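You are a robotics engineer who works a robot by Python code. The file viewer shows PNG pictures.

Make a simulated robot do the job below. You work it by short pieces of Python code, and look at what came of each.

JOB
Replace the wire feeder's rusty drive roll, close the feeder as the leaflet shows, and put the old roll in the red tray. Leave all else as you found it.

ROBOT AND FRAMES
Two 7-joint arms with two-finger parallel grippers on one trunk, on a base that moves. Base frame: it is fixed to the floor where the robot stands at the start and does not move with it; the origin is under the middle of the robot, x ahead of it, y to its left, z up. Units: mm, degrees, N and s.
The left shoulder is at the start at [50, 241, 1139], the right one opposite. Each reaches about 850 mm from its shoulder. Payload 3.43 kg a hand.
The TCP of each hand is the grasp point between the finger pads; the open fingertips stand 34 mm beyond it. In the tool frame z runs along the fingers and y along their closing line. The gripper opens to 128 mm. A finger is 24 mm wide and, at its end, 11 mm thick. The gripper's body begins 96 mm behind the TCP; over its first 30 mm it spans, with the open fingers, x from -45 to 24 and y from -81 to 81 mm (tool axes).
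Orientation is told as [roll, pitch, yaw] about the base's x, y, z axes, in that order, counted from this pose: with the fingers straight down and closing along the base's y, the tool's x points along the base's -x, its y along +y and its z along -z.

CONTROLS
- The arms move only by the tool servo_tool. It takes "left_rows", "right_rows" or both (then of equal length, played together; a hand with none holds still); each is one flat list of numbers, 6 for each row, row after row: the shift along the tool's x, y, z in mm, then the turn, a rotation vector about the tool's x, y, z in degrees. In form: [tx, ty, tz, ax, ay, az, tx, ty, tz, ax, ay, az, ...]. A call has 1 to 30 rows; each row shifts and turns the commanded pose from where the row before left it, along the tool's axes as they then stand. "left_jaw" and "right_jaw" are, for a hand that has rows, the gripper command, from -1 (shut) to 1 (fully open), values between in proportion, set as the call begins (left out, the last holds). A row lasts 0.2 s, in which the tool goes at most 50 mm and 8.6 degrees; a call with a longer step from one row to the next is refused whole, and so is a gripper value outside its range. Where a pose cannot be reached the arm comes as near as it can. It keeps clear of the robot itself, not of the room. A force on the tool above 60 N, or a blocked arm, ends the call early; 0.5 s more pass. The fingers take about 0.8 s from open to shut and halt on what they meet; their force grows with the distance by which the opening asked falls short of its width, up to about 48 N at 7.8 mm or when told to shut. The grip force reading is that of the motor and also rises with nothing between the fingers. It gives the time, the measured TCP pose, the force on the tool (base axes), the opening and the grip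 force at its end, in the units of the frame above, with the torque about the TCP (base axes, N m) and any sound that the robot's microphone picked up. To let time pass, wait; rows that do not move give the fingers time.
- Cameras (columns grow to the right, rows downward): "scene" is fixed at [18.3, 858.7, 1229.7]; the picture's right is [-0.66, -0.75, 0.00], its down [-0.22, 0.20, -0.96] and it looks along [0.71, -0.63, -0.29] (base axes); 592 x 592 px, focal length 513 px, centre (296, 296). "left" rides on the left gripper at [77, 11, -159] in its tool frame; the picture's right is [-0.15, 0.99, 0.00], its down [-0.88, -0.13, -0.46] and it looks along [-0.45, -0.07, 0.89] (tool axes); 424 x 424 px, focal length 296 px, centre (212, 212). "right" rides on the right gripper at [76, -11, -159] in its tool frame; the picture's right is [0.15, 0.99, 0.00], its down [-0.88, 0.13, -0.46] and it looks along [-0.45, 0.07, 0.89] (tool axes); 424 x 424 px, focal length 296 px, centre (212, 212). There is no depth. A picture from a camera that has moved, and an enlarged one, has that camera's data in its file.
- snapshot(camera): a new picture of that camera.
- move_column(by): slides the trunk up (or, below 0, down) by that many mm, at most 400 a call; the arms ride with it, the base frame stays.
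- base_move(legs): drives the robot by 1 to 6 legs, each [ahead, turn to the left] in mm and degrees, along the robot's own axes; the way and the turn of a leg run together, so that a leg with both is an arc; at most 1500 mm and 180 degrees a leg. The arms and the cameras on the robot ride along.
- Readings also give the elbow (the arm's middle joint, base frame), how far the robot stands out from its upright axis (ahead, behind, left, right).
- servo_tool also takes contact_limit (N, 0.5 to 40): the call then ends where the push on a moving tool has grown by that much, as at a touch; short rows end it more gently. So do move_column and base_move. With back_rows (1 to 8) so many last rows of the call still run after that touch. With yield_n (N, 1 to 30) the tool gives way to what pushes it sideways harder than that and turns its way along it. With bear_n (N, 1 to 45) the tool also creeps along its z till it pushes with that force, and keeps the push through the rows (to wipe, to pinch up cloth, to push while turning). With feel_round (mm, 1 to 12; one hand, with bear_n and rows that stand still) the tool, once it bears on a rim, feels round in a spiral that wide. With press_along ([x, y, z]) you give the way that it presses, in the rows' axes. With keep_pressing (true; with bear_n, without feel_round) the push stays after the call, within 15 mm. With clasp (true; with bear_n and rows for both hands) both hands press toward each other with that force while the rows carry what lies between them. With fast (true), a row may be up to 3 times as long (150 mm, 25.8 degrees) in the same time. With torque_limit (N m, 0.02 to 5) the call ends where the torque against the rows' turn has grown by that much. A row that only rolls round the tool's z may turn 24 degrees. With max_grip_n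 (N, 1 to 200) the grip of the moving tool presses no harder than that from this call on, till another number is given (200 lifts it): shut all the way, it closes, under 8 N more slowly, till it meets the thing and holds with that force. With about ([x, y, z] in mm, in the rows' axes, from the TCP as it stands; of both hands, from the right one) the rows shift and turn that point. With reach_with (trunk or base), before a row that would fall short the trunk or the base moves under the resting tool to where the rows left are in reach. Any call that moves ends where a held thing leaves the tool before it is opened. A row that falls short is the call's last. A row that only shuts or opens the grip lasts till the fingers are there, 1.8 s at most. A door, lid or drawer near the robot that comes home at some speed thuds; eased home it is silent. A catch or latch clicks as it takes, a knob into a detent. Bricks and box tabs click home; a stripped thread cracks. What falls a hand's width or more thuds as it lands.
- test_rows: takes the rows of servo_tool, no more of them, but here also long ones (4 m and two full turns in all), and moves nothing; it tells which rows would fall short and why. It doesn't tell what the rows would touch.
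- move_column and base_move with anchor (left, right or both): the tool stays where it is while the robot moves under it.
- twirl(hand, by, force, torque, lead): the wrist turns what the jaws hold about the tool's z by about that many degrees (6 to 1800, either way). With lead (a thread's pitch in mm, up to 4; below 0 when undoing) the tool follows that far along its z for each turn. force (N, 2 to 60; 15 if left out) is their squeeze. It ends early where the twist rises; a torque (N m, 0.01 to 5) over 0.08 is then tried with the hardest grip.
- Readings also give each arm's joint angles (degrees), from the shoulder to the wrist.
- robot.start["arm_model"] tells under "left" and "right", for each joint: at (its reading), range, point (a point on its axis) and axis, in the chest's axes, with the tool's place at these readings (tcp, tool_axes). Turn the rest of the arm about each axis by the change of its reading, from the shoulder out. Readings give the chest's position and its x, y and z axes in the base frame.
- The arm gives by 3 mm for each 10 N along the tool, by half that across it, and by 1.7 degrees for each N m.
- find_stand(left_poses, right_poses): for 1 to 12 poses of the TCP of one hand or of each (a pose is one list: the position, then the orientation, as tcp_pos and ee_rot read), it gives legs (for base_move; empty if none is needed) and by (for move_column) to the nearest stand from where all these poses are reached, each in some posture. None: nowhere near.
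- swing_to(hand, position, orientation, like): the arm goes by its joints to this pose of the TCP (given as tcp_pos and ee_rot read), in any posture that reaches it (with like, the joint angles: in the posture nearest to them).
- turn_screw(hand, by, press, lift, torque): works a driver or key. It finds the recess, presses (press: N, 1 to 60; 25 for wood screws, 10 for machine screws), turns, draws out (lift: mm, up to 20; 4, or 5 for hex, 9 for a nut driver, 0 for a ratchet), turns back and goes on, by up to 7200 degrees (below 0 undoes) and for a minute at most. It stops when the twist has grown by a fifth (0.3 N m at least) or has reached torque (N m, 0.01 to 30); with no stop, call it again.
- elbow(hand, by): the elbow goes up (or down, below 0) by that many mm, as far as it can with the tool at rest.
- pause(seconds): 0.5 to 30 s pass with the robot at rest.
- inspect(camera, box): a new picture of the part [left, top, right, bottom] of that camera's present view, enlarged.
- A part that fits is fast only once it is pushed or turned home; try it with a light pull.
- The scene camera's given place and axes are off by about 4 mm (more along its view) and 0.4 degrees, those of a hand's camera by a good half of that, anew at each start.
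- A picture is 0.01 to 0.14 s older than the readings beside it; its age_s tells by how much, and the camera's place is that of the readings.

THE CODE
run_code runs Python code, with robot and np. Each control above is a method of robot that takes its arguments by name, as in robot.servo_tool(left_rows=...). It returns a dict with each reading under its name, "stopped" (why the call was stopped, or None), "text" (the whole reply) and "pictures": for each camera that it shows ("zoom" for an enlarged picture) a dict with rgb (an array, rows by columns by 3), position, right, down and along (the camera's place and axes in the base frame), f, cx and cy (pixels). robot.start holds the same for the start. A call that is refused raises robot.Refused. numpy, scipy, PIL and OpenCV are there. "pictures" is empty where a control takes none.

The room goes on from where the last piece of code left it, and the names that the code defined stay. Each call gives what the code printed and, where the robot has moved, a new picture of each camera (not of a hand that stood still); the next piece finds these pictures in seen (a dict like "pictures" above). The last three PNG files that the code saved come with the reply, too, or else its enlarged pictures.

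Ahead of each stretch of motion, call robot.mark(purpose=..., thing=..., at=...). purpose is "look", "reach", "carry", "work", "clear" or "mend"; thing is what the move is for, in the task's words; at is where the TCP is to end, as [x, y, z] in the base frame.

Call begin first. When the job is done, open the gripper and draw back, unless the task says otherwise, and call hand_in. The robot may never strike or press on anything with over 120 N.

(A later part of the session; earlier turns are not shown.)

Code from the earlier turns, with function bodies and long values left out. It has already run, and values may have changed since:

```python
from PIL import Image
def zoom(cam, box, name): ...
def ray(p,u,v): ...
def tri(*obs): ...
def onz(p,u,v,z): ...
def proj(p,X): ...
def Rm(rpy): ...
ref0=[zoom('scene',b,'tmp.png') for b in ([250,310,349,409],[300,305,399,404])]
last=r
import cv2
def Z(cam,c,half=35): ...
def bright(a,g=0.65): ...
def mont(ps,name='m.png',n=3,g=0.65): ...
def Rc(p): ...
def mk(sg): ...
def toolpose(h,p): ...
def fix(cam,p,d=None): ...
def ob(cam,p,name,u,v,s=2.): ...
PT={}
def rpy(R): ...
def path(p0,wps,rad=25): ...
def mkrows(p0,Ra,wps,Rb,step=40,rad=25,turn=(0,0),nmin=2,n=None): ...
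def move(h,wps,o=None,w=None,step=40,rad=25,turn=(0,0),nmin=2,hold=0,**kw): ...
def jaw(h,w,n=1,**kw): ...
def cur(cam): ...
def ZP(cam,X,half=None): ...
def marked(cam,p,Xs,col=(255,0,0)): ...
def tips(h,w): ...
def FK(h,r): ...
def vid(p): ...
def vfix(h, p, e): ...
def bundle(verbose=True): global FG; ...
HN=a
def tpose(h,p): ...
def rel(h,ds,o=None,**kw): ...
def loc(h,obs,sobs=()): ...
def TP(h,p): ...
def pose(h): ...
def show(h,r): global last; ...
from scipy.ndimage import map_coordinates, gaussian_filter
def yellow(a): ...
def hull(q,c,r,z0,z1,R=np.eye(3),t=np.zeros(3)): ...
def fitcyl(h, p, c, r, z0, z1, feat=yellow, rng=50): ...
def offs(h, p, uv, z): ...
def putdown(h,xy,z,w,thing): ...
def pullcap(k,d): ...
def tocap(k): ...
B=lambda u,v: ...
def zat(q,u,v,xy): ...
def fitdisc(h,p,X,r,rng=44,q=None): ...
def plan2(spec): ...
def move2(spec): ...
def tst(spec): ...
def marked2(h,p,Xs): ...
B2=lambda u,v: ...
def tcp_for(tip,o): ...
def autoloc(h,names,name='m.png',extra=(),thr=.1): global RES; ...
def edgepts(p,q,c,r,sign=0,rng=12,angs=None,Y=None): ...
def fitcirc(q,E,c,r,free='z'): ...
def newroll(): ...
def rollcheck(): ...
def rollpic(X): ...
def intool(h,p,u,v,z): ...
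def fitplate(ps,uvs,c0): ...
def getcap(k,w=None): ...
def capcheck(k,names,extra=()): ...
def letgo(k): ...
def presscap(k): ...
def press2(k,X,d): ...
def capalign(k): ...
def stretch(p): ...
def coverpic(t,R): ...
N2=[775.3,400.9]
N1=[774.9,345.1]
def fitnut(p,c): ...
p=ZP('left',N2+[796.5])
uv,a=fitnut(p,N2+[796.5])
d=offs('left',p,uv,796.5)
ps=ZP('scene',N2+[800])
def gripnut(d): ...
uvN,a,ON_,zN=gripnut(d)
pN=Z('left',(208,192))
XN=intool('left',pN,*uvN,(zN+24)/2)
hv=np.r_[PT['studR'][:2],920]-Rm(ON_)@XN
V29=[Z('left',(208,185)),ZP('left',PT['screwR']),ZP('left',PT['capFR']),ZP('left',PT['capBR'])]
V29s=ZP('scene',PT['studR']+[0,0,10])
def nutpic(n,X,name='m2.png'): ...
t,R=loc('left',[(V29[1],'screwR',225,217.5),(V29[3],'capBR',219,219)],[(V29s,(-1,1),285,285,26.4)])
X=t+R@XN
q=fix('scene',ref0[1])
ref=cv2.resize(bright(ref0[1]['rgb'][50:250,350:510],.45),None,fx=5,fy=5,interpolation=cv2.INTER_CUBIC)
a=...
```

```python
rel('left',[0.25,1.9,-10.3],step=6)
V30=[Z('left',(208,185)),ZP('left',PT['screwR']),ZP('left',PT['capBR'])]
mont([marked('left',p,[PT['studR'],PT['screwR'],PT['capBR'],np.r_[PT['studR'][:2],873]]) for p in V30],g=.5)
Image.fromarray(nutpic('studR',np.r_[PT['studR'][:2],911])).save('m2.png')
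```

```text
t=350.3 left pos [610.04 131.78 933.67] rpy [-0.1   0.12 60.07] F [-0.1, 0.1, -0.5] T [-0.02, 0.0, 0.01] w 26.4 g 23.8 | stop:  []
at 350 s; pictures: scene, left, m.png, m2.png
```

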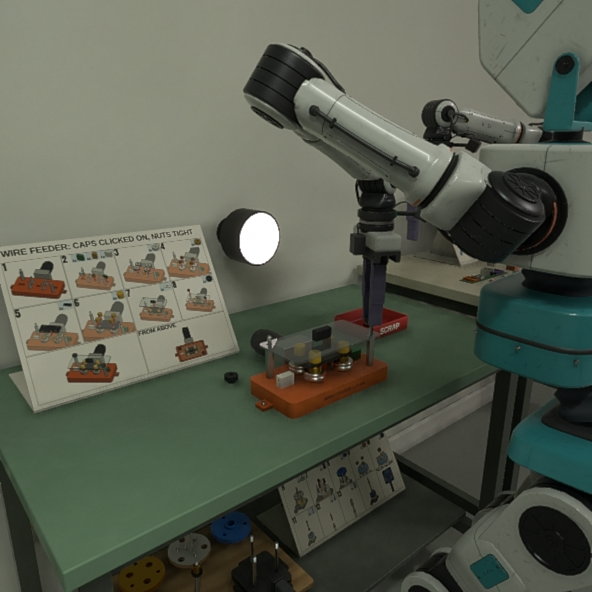

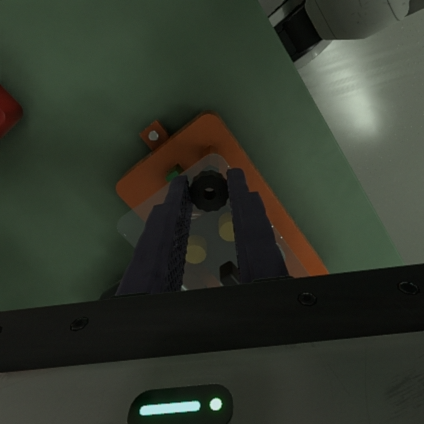

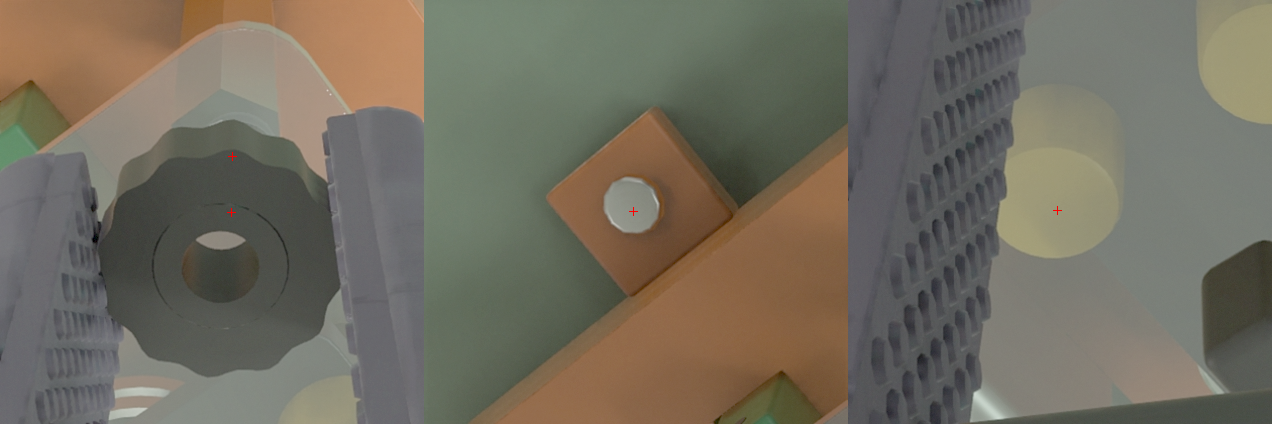

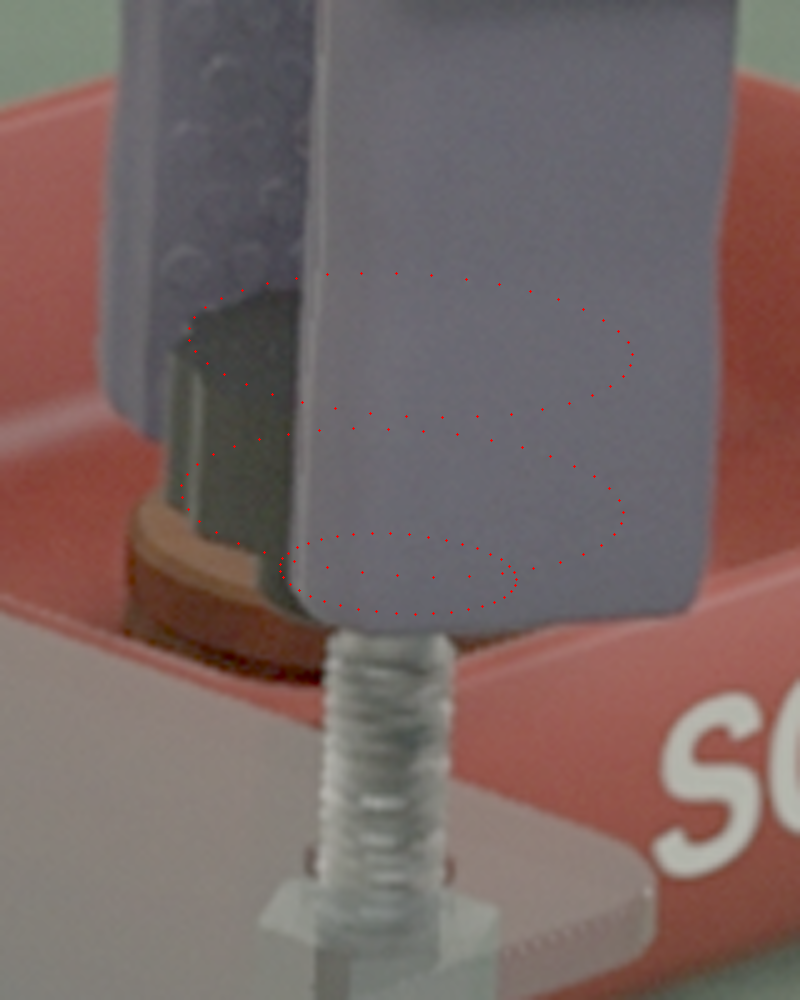

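```python
print(intool('left',V30[0],228.5,150,61))
rel('left',[[-0.85,-0.3,-1],[-0.85,-0.3,-17]],step=2.5,rad=.8,contact_limit=3)
V31=[Z('left',(208,185))]
mont(V31+[ZP('scene',PT['studR'])],g=.5)
Image.fromarray(nutpic('studR',np.r_[PT['studR'][:2],897.6])).save('m2.png')
print(last['left_joint angles'])
```

```text
[-0.11  0.72 61.  ]
t=351.7 left pos [609.19 132.16 930.94] rpy [-0.04  0.1  60.03] F [-0.2, -0.4, -1.0] T [-0.02, 0.07, 0.0] w 26.4 g 23.2 | stop: stopped in row 4 (left hand): the force on the tool changed by as much as was asked; the commanded pose now li []
[-52.7, 146.9, 56.7, 129.0, 109.2, -63.6, 141.8]
at 352 s; pictures: scene, m.png, m2.png
```

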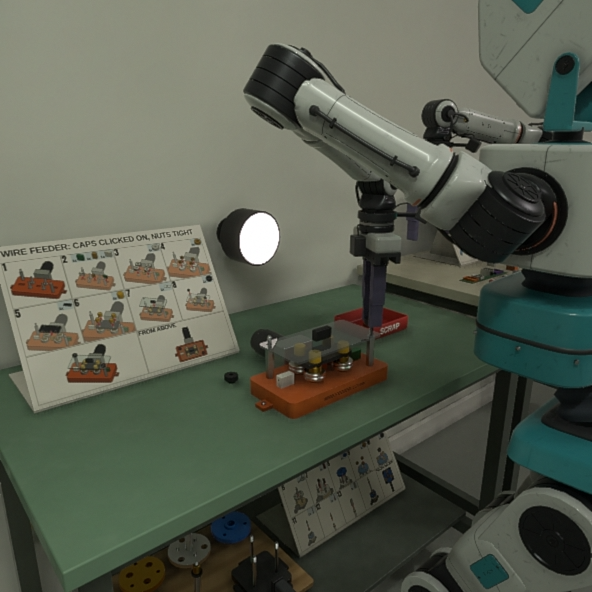

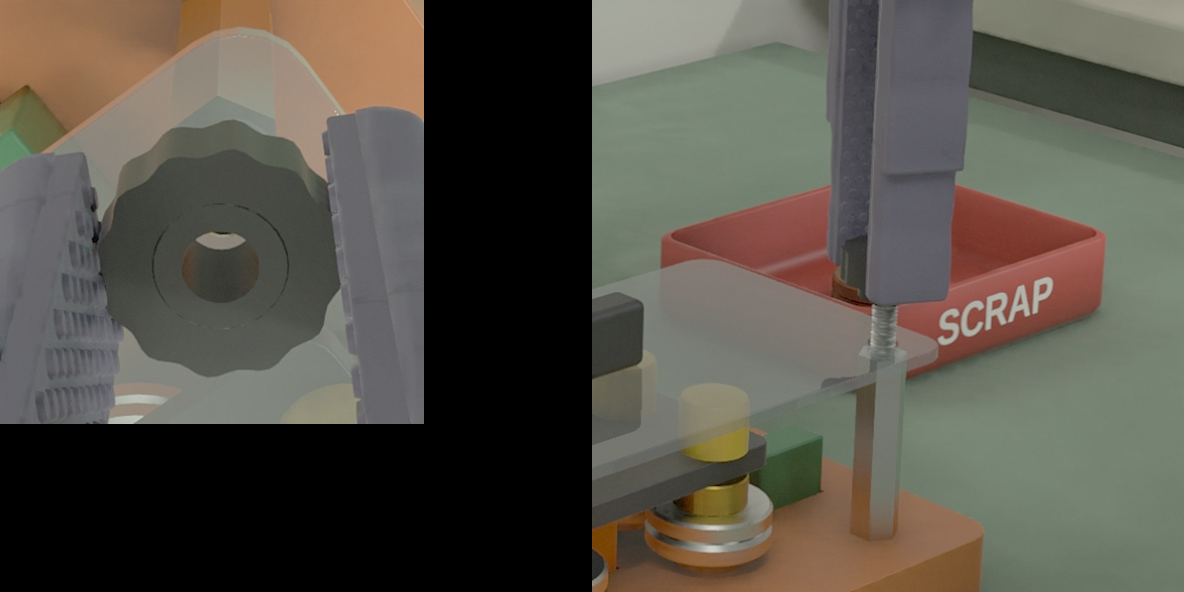

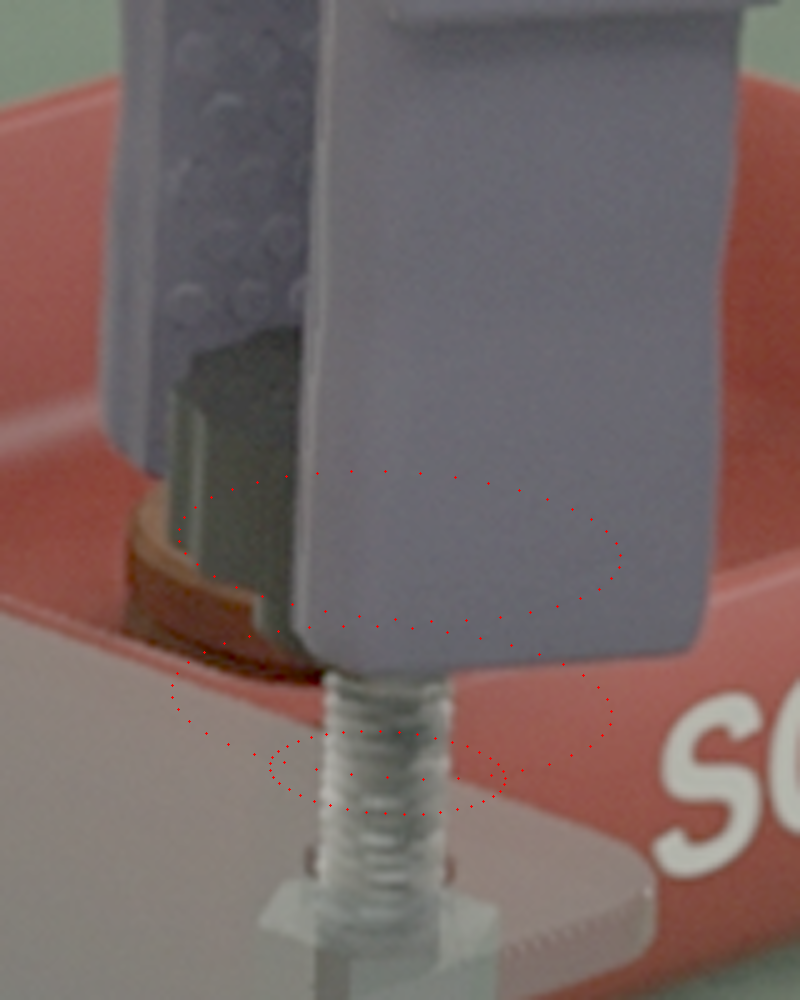

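```python
rel('left',[[-0.7,-0.55,0],[-0.7,-0.55,-14]],step=2.2,rad=.3,contact_limit=5)
V31=[Z('left',(208,185))]
mont(V31+[ZP('scene',PT['studR'])],g=.5)
Image.fromarray(nutpic('studR',np.r_[PT['studR'][:2],897.6])).save('m2.png')
```

```text
t=354.0 left pos [608.48 131.3  921.58] rpy [-0.09  0.23 60.1 ] F [0.7, 0.0, 0.3] T [-0.06, 0.08, -0.02] w 26.4 g 23.8 | stop: stopped in row 9 (left hand): the force on the tool changed by as much as was asked; the commanded pose now li []
at 354 s; pictures: scene, left, m.png, m2.png
```

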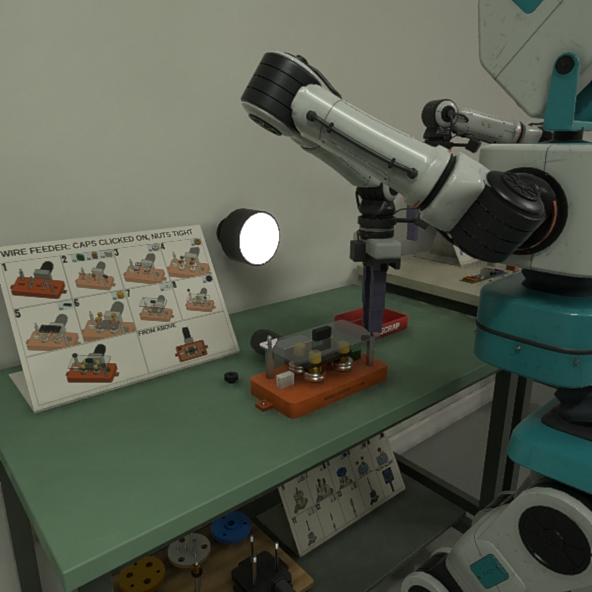

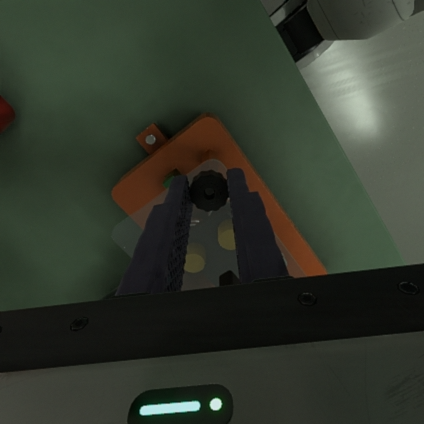

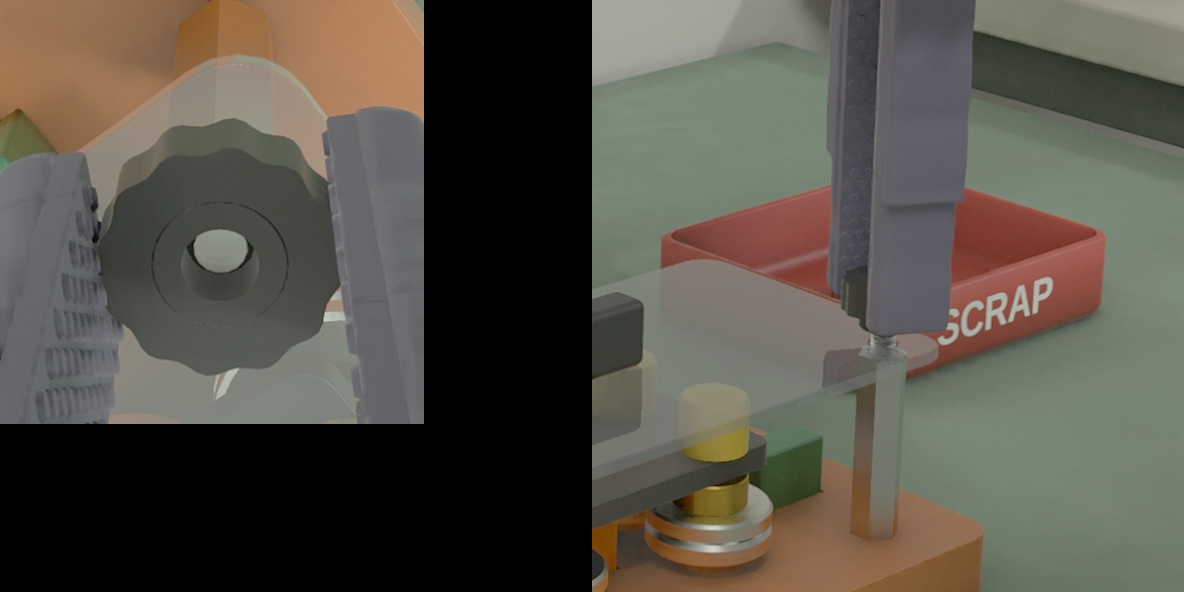

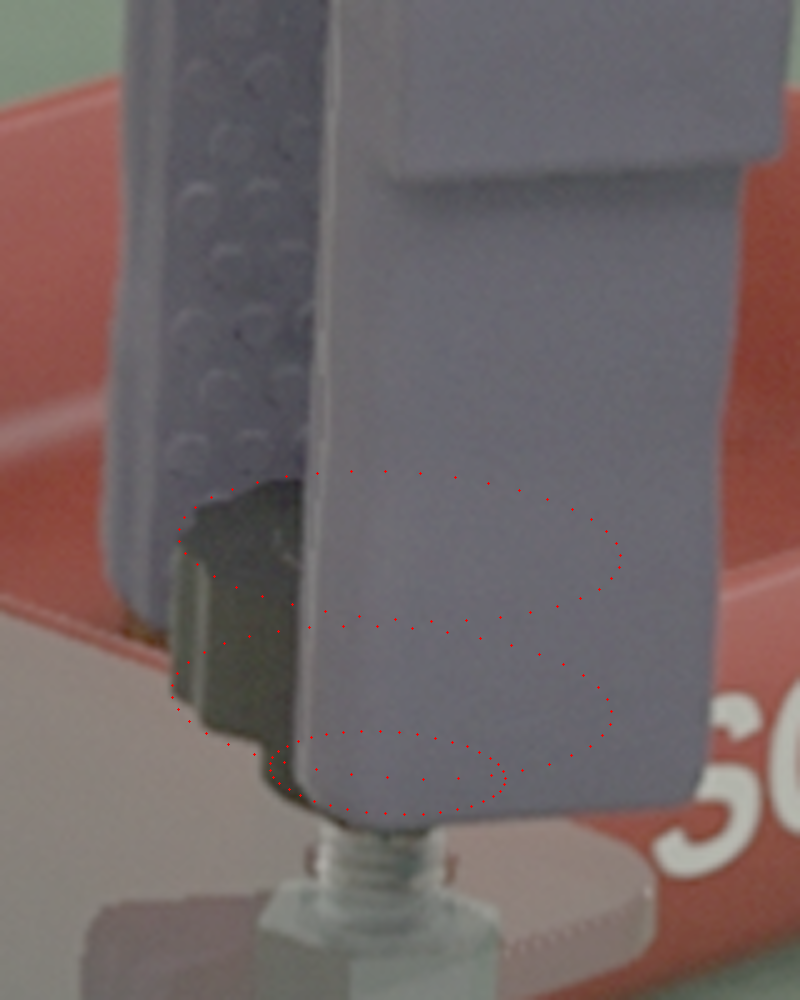

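```python
robot.mark(purpose='work',thing='front cover nut',at=[608.9,132.6,916.5])
r=robot.twirl(hand='left',by=1800,force=15,torque=0.7,lead=1.25)
show('left',r);print(r['text'])
mont([Z('left',(208,185)),ZP('scene',PT['studR'])],g=.5)
Image.fromarray(np.hstack([nutpic('studR',PT['studR']),ref])).save('m2.png')
```

```text
t=421.8 left pos [609.53 131.91 915.04] rpy [  -0.12    0.22 -158.74] F [-0.06, 0.12, 0.26] T [-0.02, -0.03, 0.03] w 41.3 g 0.1 | stop: it turns too hard, or the strokes slip, at about 0.59 N m ['fingers rolled: 1460.0', 'strokes: 11']
time: 421.8
left_tcp_pos: [609.8, 133.1, 914.7]
left_ee_rot: [-0.1, 0.3, -158.8]
left_ft_force: [-0.1, 0.6, 0.0]
left_mean force: [-0.06, 0.12, 0.26]
left_torque: [-0.02, -0.03, 0.03]
left_width: 41.3
left_finger_force: 0.1
left_joint angles: [-55.9, 147.0, 56.6, 129.3, 105.2, -63.2, -74.8]
left_elbow: [559.5, 399.6, 1282.4]
right_tcp_pos: [698.8, -172.1, 1049.8]
right_ee_rot: [0.0, 0.1, -0.1]
right_ft_force: [-0.4, -0.1, 0.0]
right_mean force: [-0.04, 0.13, 0.04]
right_torque: [0.02, -0.03, 0.01]
right_width: 127.4
right_finger_force: 0.2
right_joint angles: [109.1, 42.5, -86.6, 106.4, -71.5, 101.5, -113.3]
right_elbow: [566.2, -434.0, 1220.3]
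trunk travel left (down, up): [-312.0, 90.0]
robot x, y, heading: [285.2, 2.0, 0.4]
stands out: [459.0, 280.0, 466.0, 497.0]
chest position: [284.8, -0.3, 1140.1]
chest axes: [[1.0, 0.0068, 0.0], [-0.0068, 1.0, 0.0], [0.0, 0.0, 1.0]]
fingers rolled: 1460.0
strokes: 11
stopped: it turns too hard, or the strokes slip, at about 0.59 N m
at 422 s; pictures: scene, left, m.png, m2.png
```

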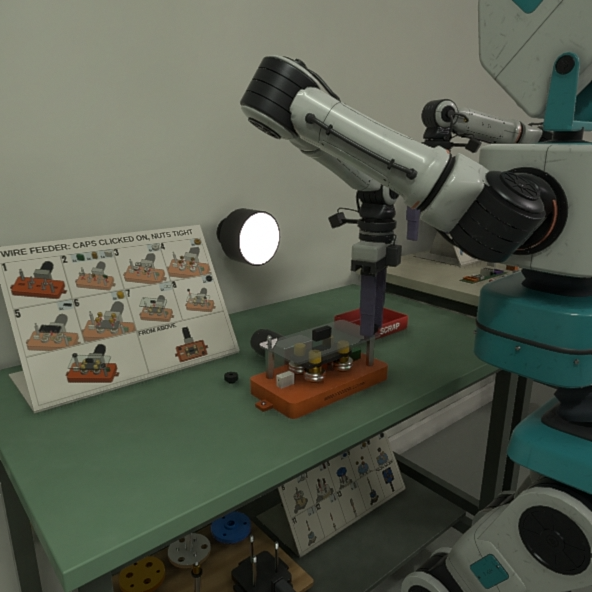

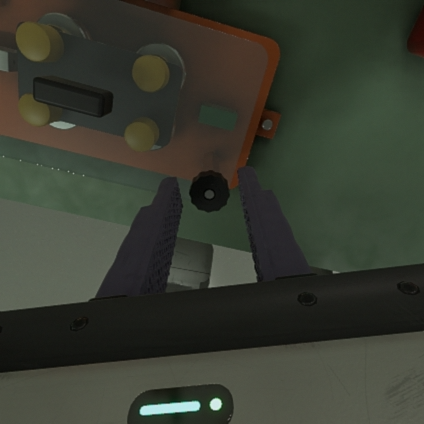

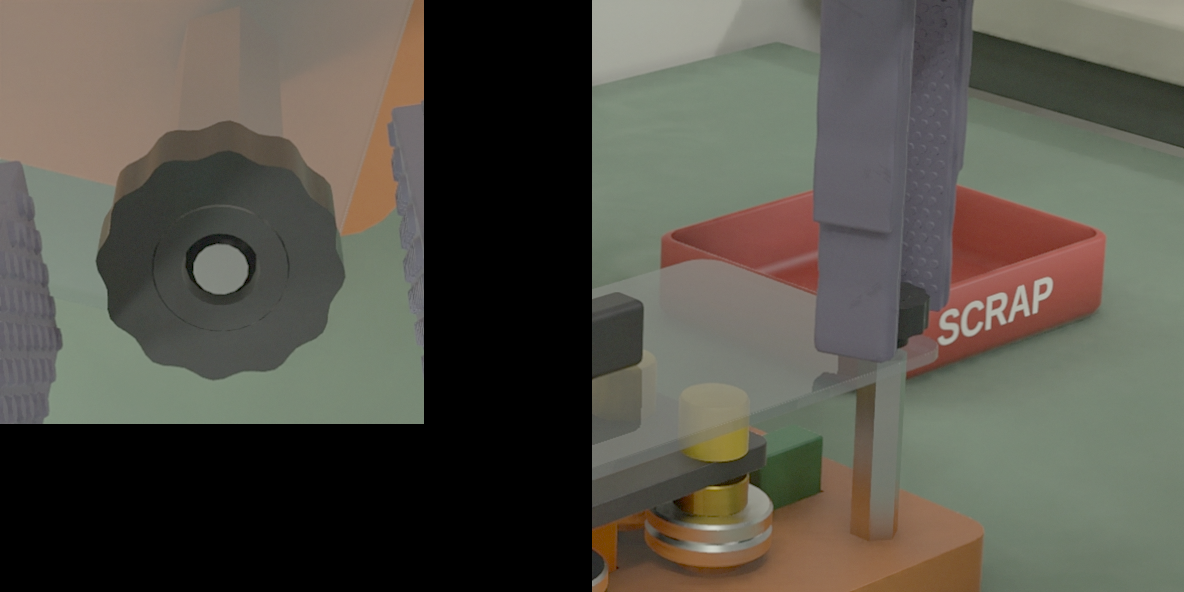

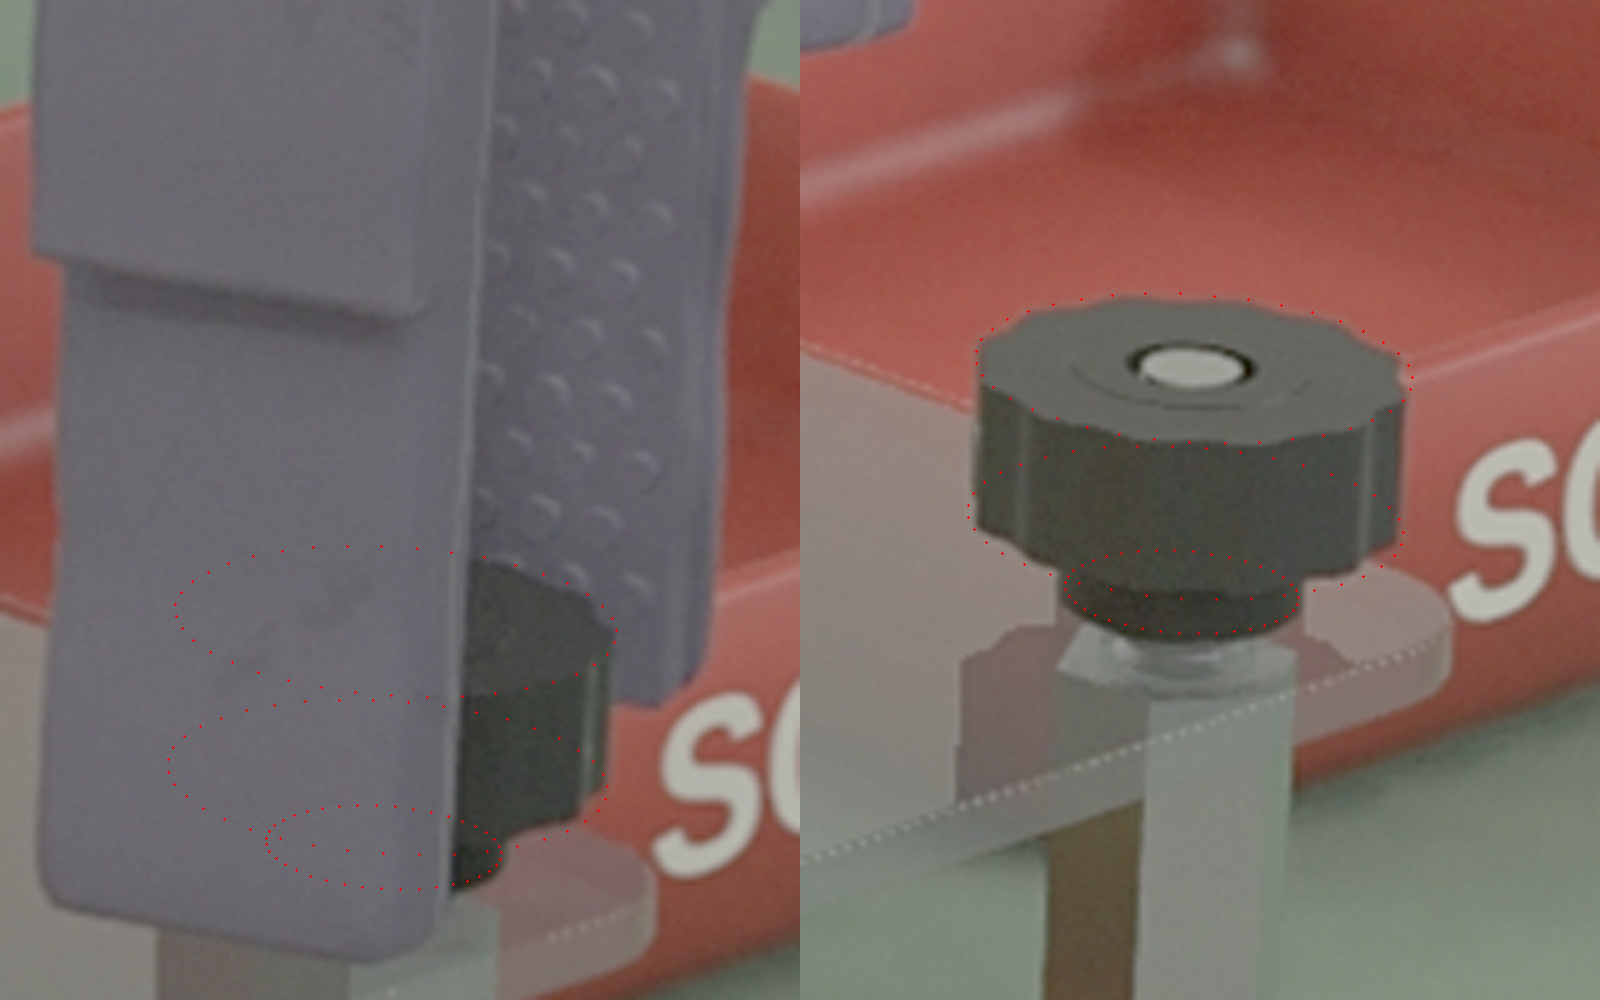

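```python
robot.mark(purpose='reach',thing='rear cover nut',at=N1+[821])
t,R=pose('left')
wps=[[t[0],t[1],962],N1+[958],N1+[840]]
print(tst({'left':dict(wps=wps,o=[0,0,-60],rad=25,turn=(22,5))}))
move('left',wps,[0,0,-60],rad=25,turn=(22,5))
p=ZP('left',N1+[796.5]);uv,a=fitnut(p,N1+[796.5]);d=offs('left',p,uv,796.5);print(d,last['left_joint angles'])
mont([a,ZP('scene',PT['studR'])],g=.5)
```

```text
every row is in reach
t=425.7 left pos [775.91 345.98 840.72] rpy [  0.12   0.24 -59.94] F [0.8, -0.2, 0.2] T [0.02, 0.06, -0.03] w 41.3 g 0.1 | stop:  []
nut [256.19 167.1 ] 0.019079586926964587 [777.85 352.26   4.18] 0.25440894026673333
[  1.61   7.46 -44.22] [-64.1, 134.2, 37.8, 90.1, 110.5, -58.9, -30.1]
at 426 s; pictures: scene, left, m.png
```

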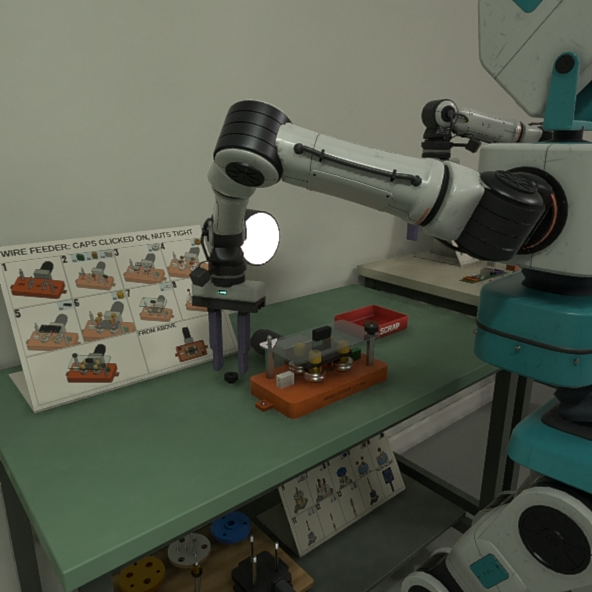

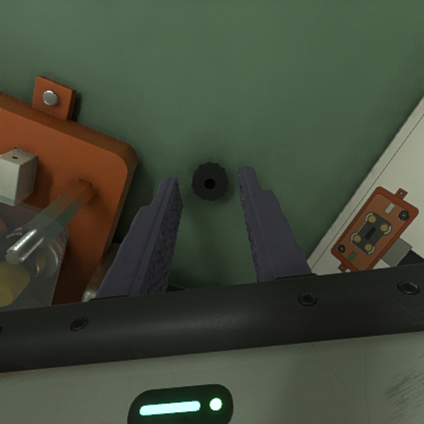

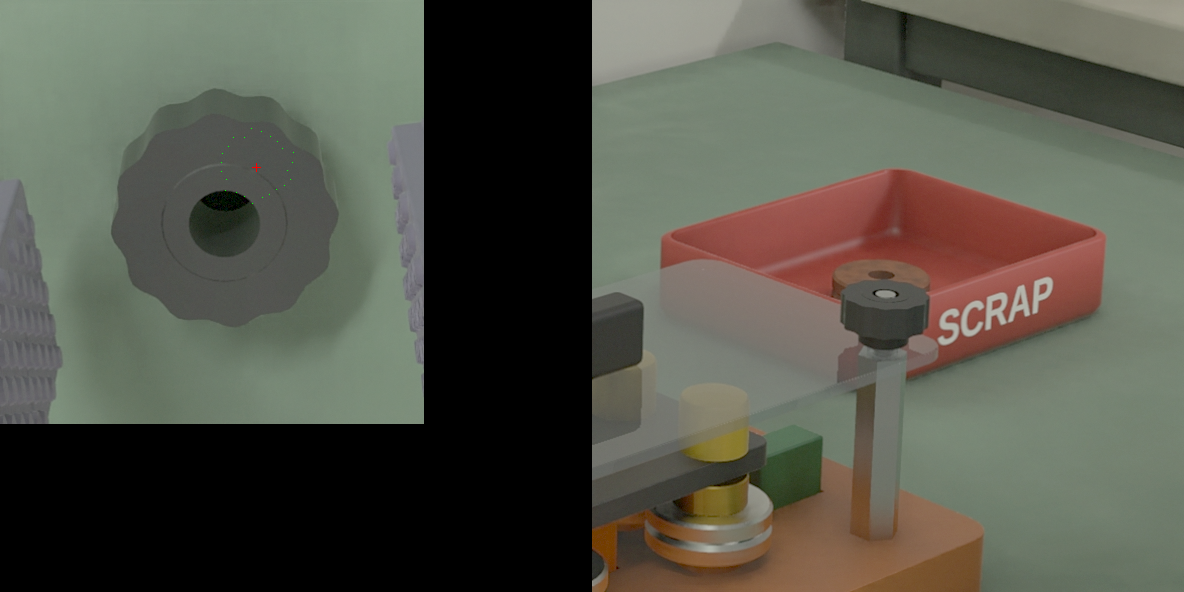

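```python
def fitnut(p,c):
    q=fix('left',p);c=np.array(c,float);H,N=hull(q,c,4.3,c[2],c[2]-1e-3);Y=gaussian_filter(np.log(p['rgb'].astype(float).mean(2)+8),.8)
    def sc(d):
        f=lambda P:map_coordinates(Y,[P[:,1]+d[1],P[:,0]+d[0]],order=1,mode='nearest')
        return -np.mean(np.clip(np.abs(f(H-1.7*N)-f(H+1.7*N)),0,.2))+np.std(np.r_[f(H+4*N),f(H+15*N)])
    d=min([(a,b) for a in range(-40,41,2) for b in range(-40,41,2)],key=sc);c=onz(q,*(proj(q,c)+d+.5),c[2])
    E=edgepts(p,q,c,4.3,rng=4);x,m=fitcirc(q,E,c,4.3,'r');uv=proj(q,[x[0],x[1],c[2]]);print('nut',uv,x,m)
    a=p['rgb'].copy();cv2.drawMarker(a,(int(uv[0]),int(uv[1])),(255,0,0),cv2.MARKER_CROSS,9,1)
    assert m<.08
    return uv,a
uv,a=fitnut(p,N1+[796.5]);assert np.linalg.norm(uv-[224.5,224])<3
d=offs('left',p,uv,796.5);print(d)
uvN,a,ON_,zN=gripnut(d)
pN=Z('left',(208,192));XN=intool('left',pN,*uvN,(zN+24)/2);print(XN)
ON_[2]=15
hv=np.r_[PT['studL'][:2],920]-Rm(ON_)@XN
robot.mark(purpose='carry',thing='rear cover nut',at=[693.7,313.8,922])
t,R=pose('left')
move('left',[[t[0],t[1],962],[hv[0],hv[1],966],hv],ON_,rad=25,turn=(8,3))
V32=[Z('left',(208,185)),ZP('left',PT['screwL']),ZP('left',PT['capFL']),ZP('left',PT['capBL'])]
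t,R=pose('left')
mont([marked('left',p,[PT['studL'],PT['screwL'],PT['capFL'],PT['capBL'],np.r_[PT['studL'][:2],873]]) for p in V32],n=2,g=.5)
Image.fromarray(nutpic('studL',np.r_[PT['studL'][:2],(t+R@XN)[2]])).save('m2.png')
```

```text
nut [224.48 224.28] [777.   343.97   4.35] 0.01173315128140473
[  0.76  -0.78 -44.22]
t=426.7 left pos [775.46 345.3  820.18] rpy [  0.1    0.22 -60.04] F [0.3, -0.3, 0.1] T [0.01, -0.02, 0.02] w 41.3 g 0.0 | stop:  []
t=428.0 left pos [775.28 345.13 820.1 ] rpy [  0.08   0.22 -60.06] F [-0.01, 0.07, -0.03] T [0.01, 0.01, 0.02] w 27.0 g 22.7 | stop:  []
nut [220.27 226.  ] [774.79 344.44   4.32] 0.009274540046989355
depth by size [-0.31 -0.   23.25] by pose 23.59651780295269
[-0.55 -0.04 23.8 ]
t=431.1 left pos [692.6  314.81 943.84] rpy [-0.29  0.35 15.16] F [-0.6, -0.2, 0.3] T [0.0, -0.02, 0.01] w 26.7 g 22.5 | stop:  []
at 431 s; pictures: scene, left, m.png, m2.png
```

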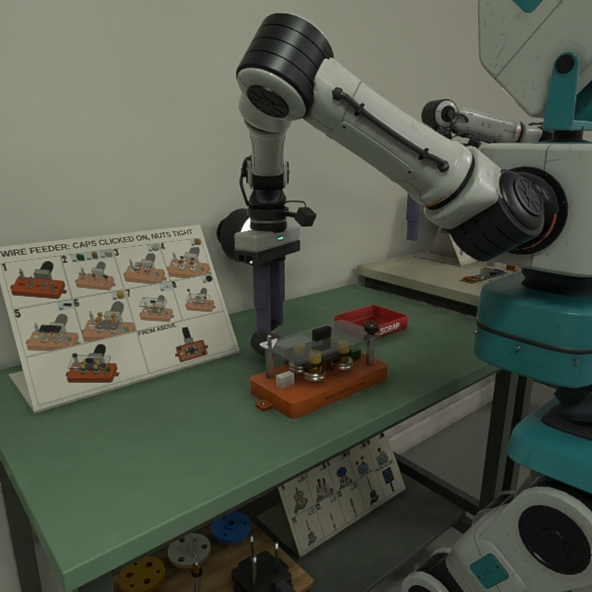

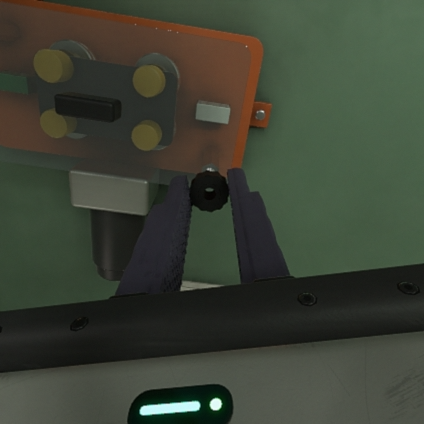

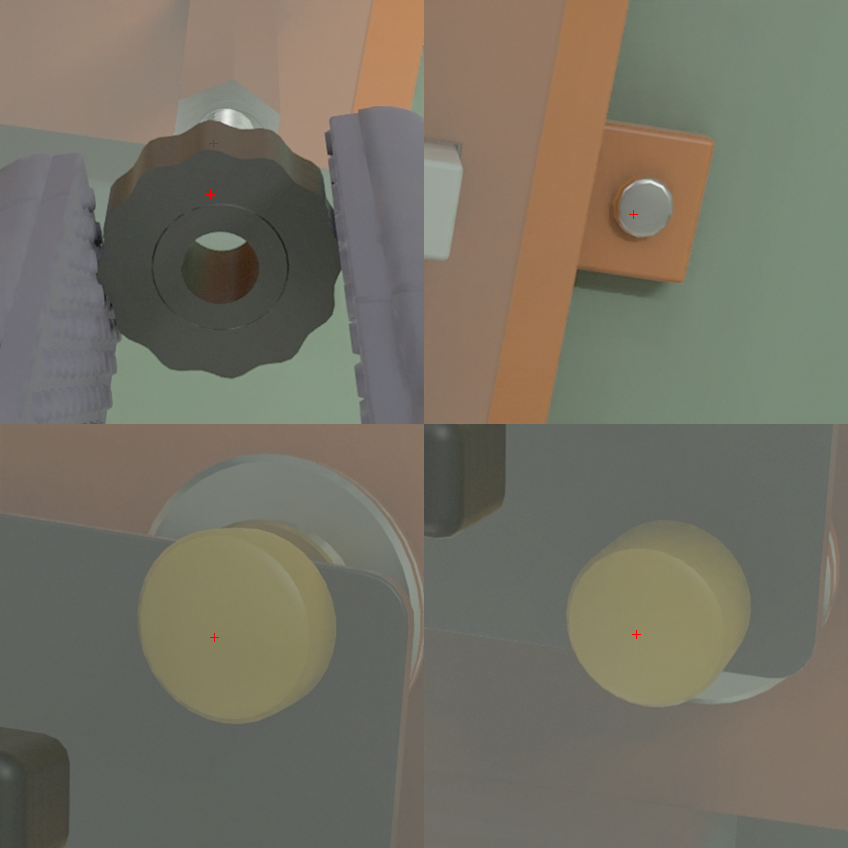

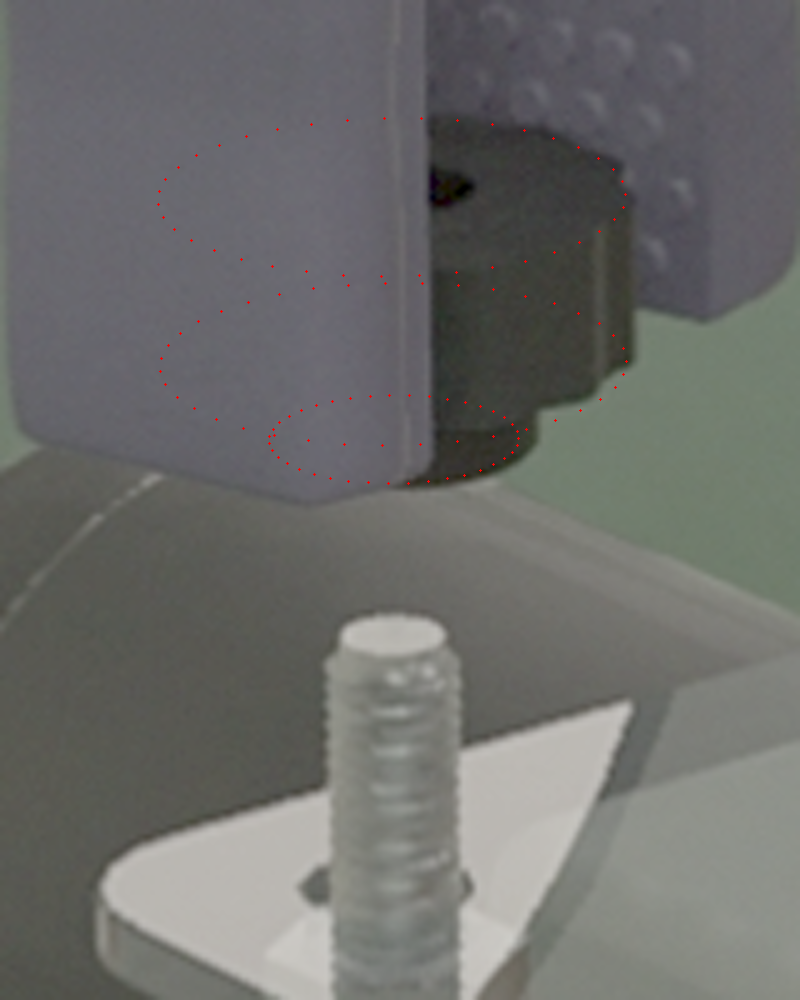

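```python
t,R=loc('left',[(V32[0],np.r_[PT['studL'][:2],872.6],226.5,136),(V32[1],'screwL',220.5,208),(V32[2],'capFL',225,201),(V32[3],'capBL',221,203)])
X=t+R@XN;d=PT['studL']-X;print(X,d,'scene-right',-d[:2]@[-.628,-.778])
assert np.linalg.norm(d[:2])<2
rel('left',[.9*d[0],.9*d[1],-9],step=6)
V33=[Z('left',(208,185)),ZP('left',PT['screwL']),ZP('left',PT['capFL']),ZP('left',PT['capBL'])]
mont(V33,n=2,g=.5)
Image.fromarray(nutpic('studL',np.r_[PT['studL'][:2],X[2]-9])).save('m2.png')
```

```text
loc [692.34 313.76 943.78] [-0.21  0.32 15.1 ] delta [ 1.49 -1.48 -1.14 -0.    0.01  0.02] res [-1.23 -0.01  0.18 -0.57  0.03  0.96  0.69 -0.45]
[692.77 313.75 919.98] [  0.88   0.09 -27.48] scene-right 0.6183548523844035
t=431.8 left pos [693.45 314.4  934.44] rpy [-0.32  0.34 15.16] F [0.4, -0.2, -0.5] T [0.03, -0.03, 0.02] w 26.7 g 22.9 | stop:  []
at 432 s; pictures: scene, left, m.png, m2.png
```

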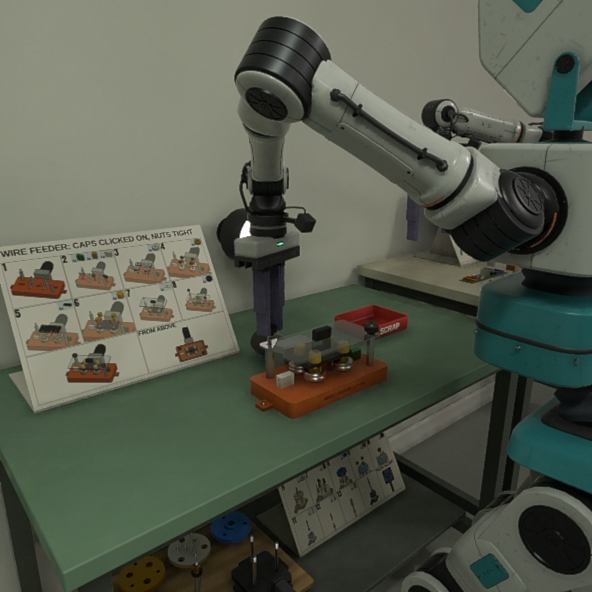

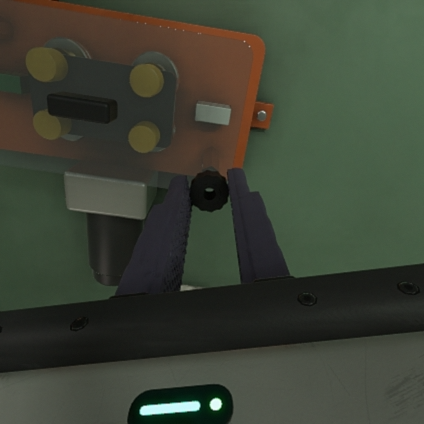

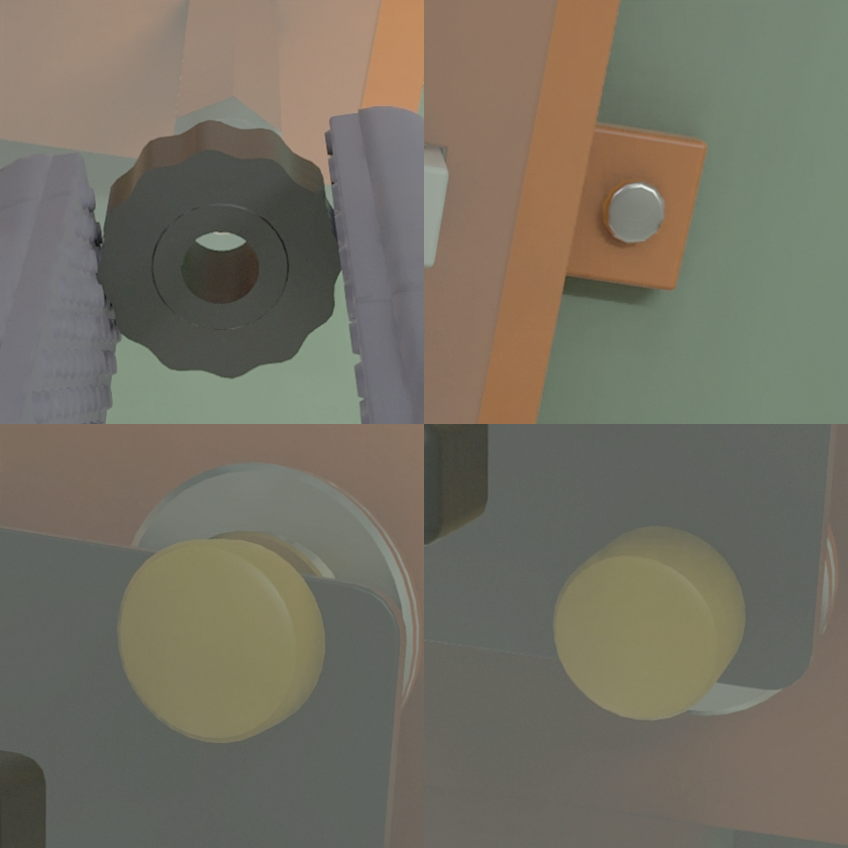

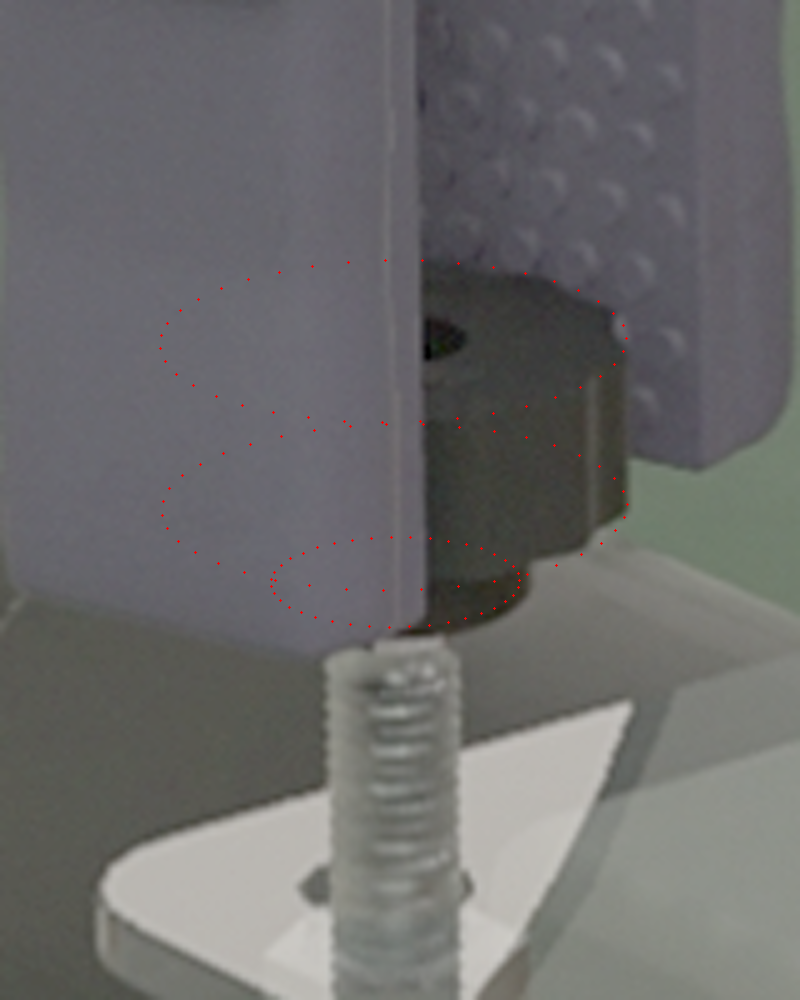

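```python
t,R=loc('left',[(V33[0],np.r_[PT['studL'][:2],872.6],227.5,154),(V33[1],'screwL',212,213),(V33[2],'capFL',209,216),(V33[3],'capBL',210,214)])
X=t+R@XN;d=PT['studL']-X;print(X,d)
assert np.linalg.norm(d[:2])<1
rel('left',[[d[0],d[1],-1],[d[0],d[1],-17]],step=2.5,rad=.8,contact_limit=5)
mont([Z('left',(208,185)),ZP('scene',PT['studL'])],g=.5)
Image.fromarray(nutpic('studL',np.r_[PT['studL'][:2],897.6])).save('m2.png')
```

```text
loc [693.17 313.83 933.92] [-0.26  0.35 15.19] delta [-0.05 -0.11 -1.48  0.05  0.02 -0.04] res [-2.47  1.    0.63 -0.52 -0.02  0.43  1.91 -1.18]
[693.6  313.79 910.12] [  0.05   0.04 -17.62]
t=434.2 left pos [694.28 314.42 920.52] rpy [-0.24  0.31 15.19] F [-0.1, -0.3, -0.7] T [0.02, 0.03, -0.01] w 26.7 g 21.7 | stop: stopped in row 9 (left hand): the force on the tool changed by as much as was asked; the commanded pose now li []
at 434 s; pictures: scene, left, m.png, m2.png
```

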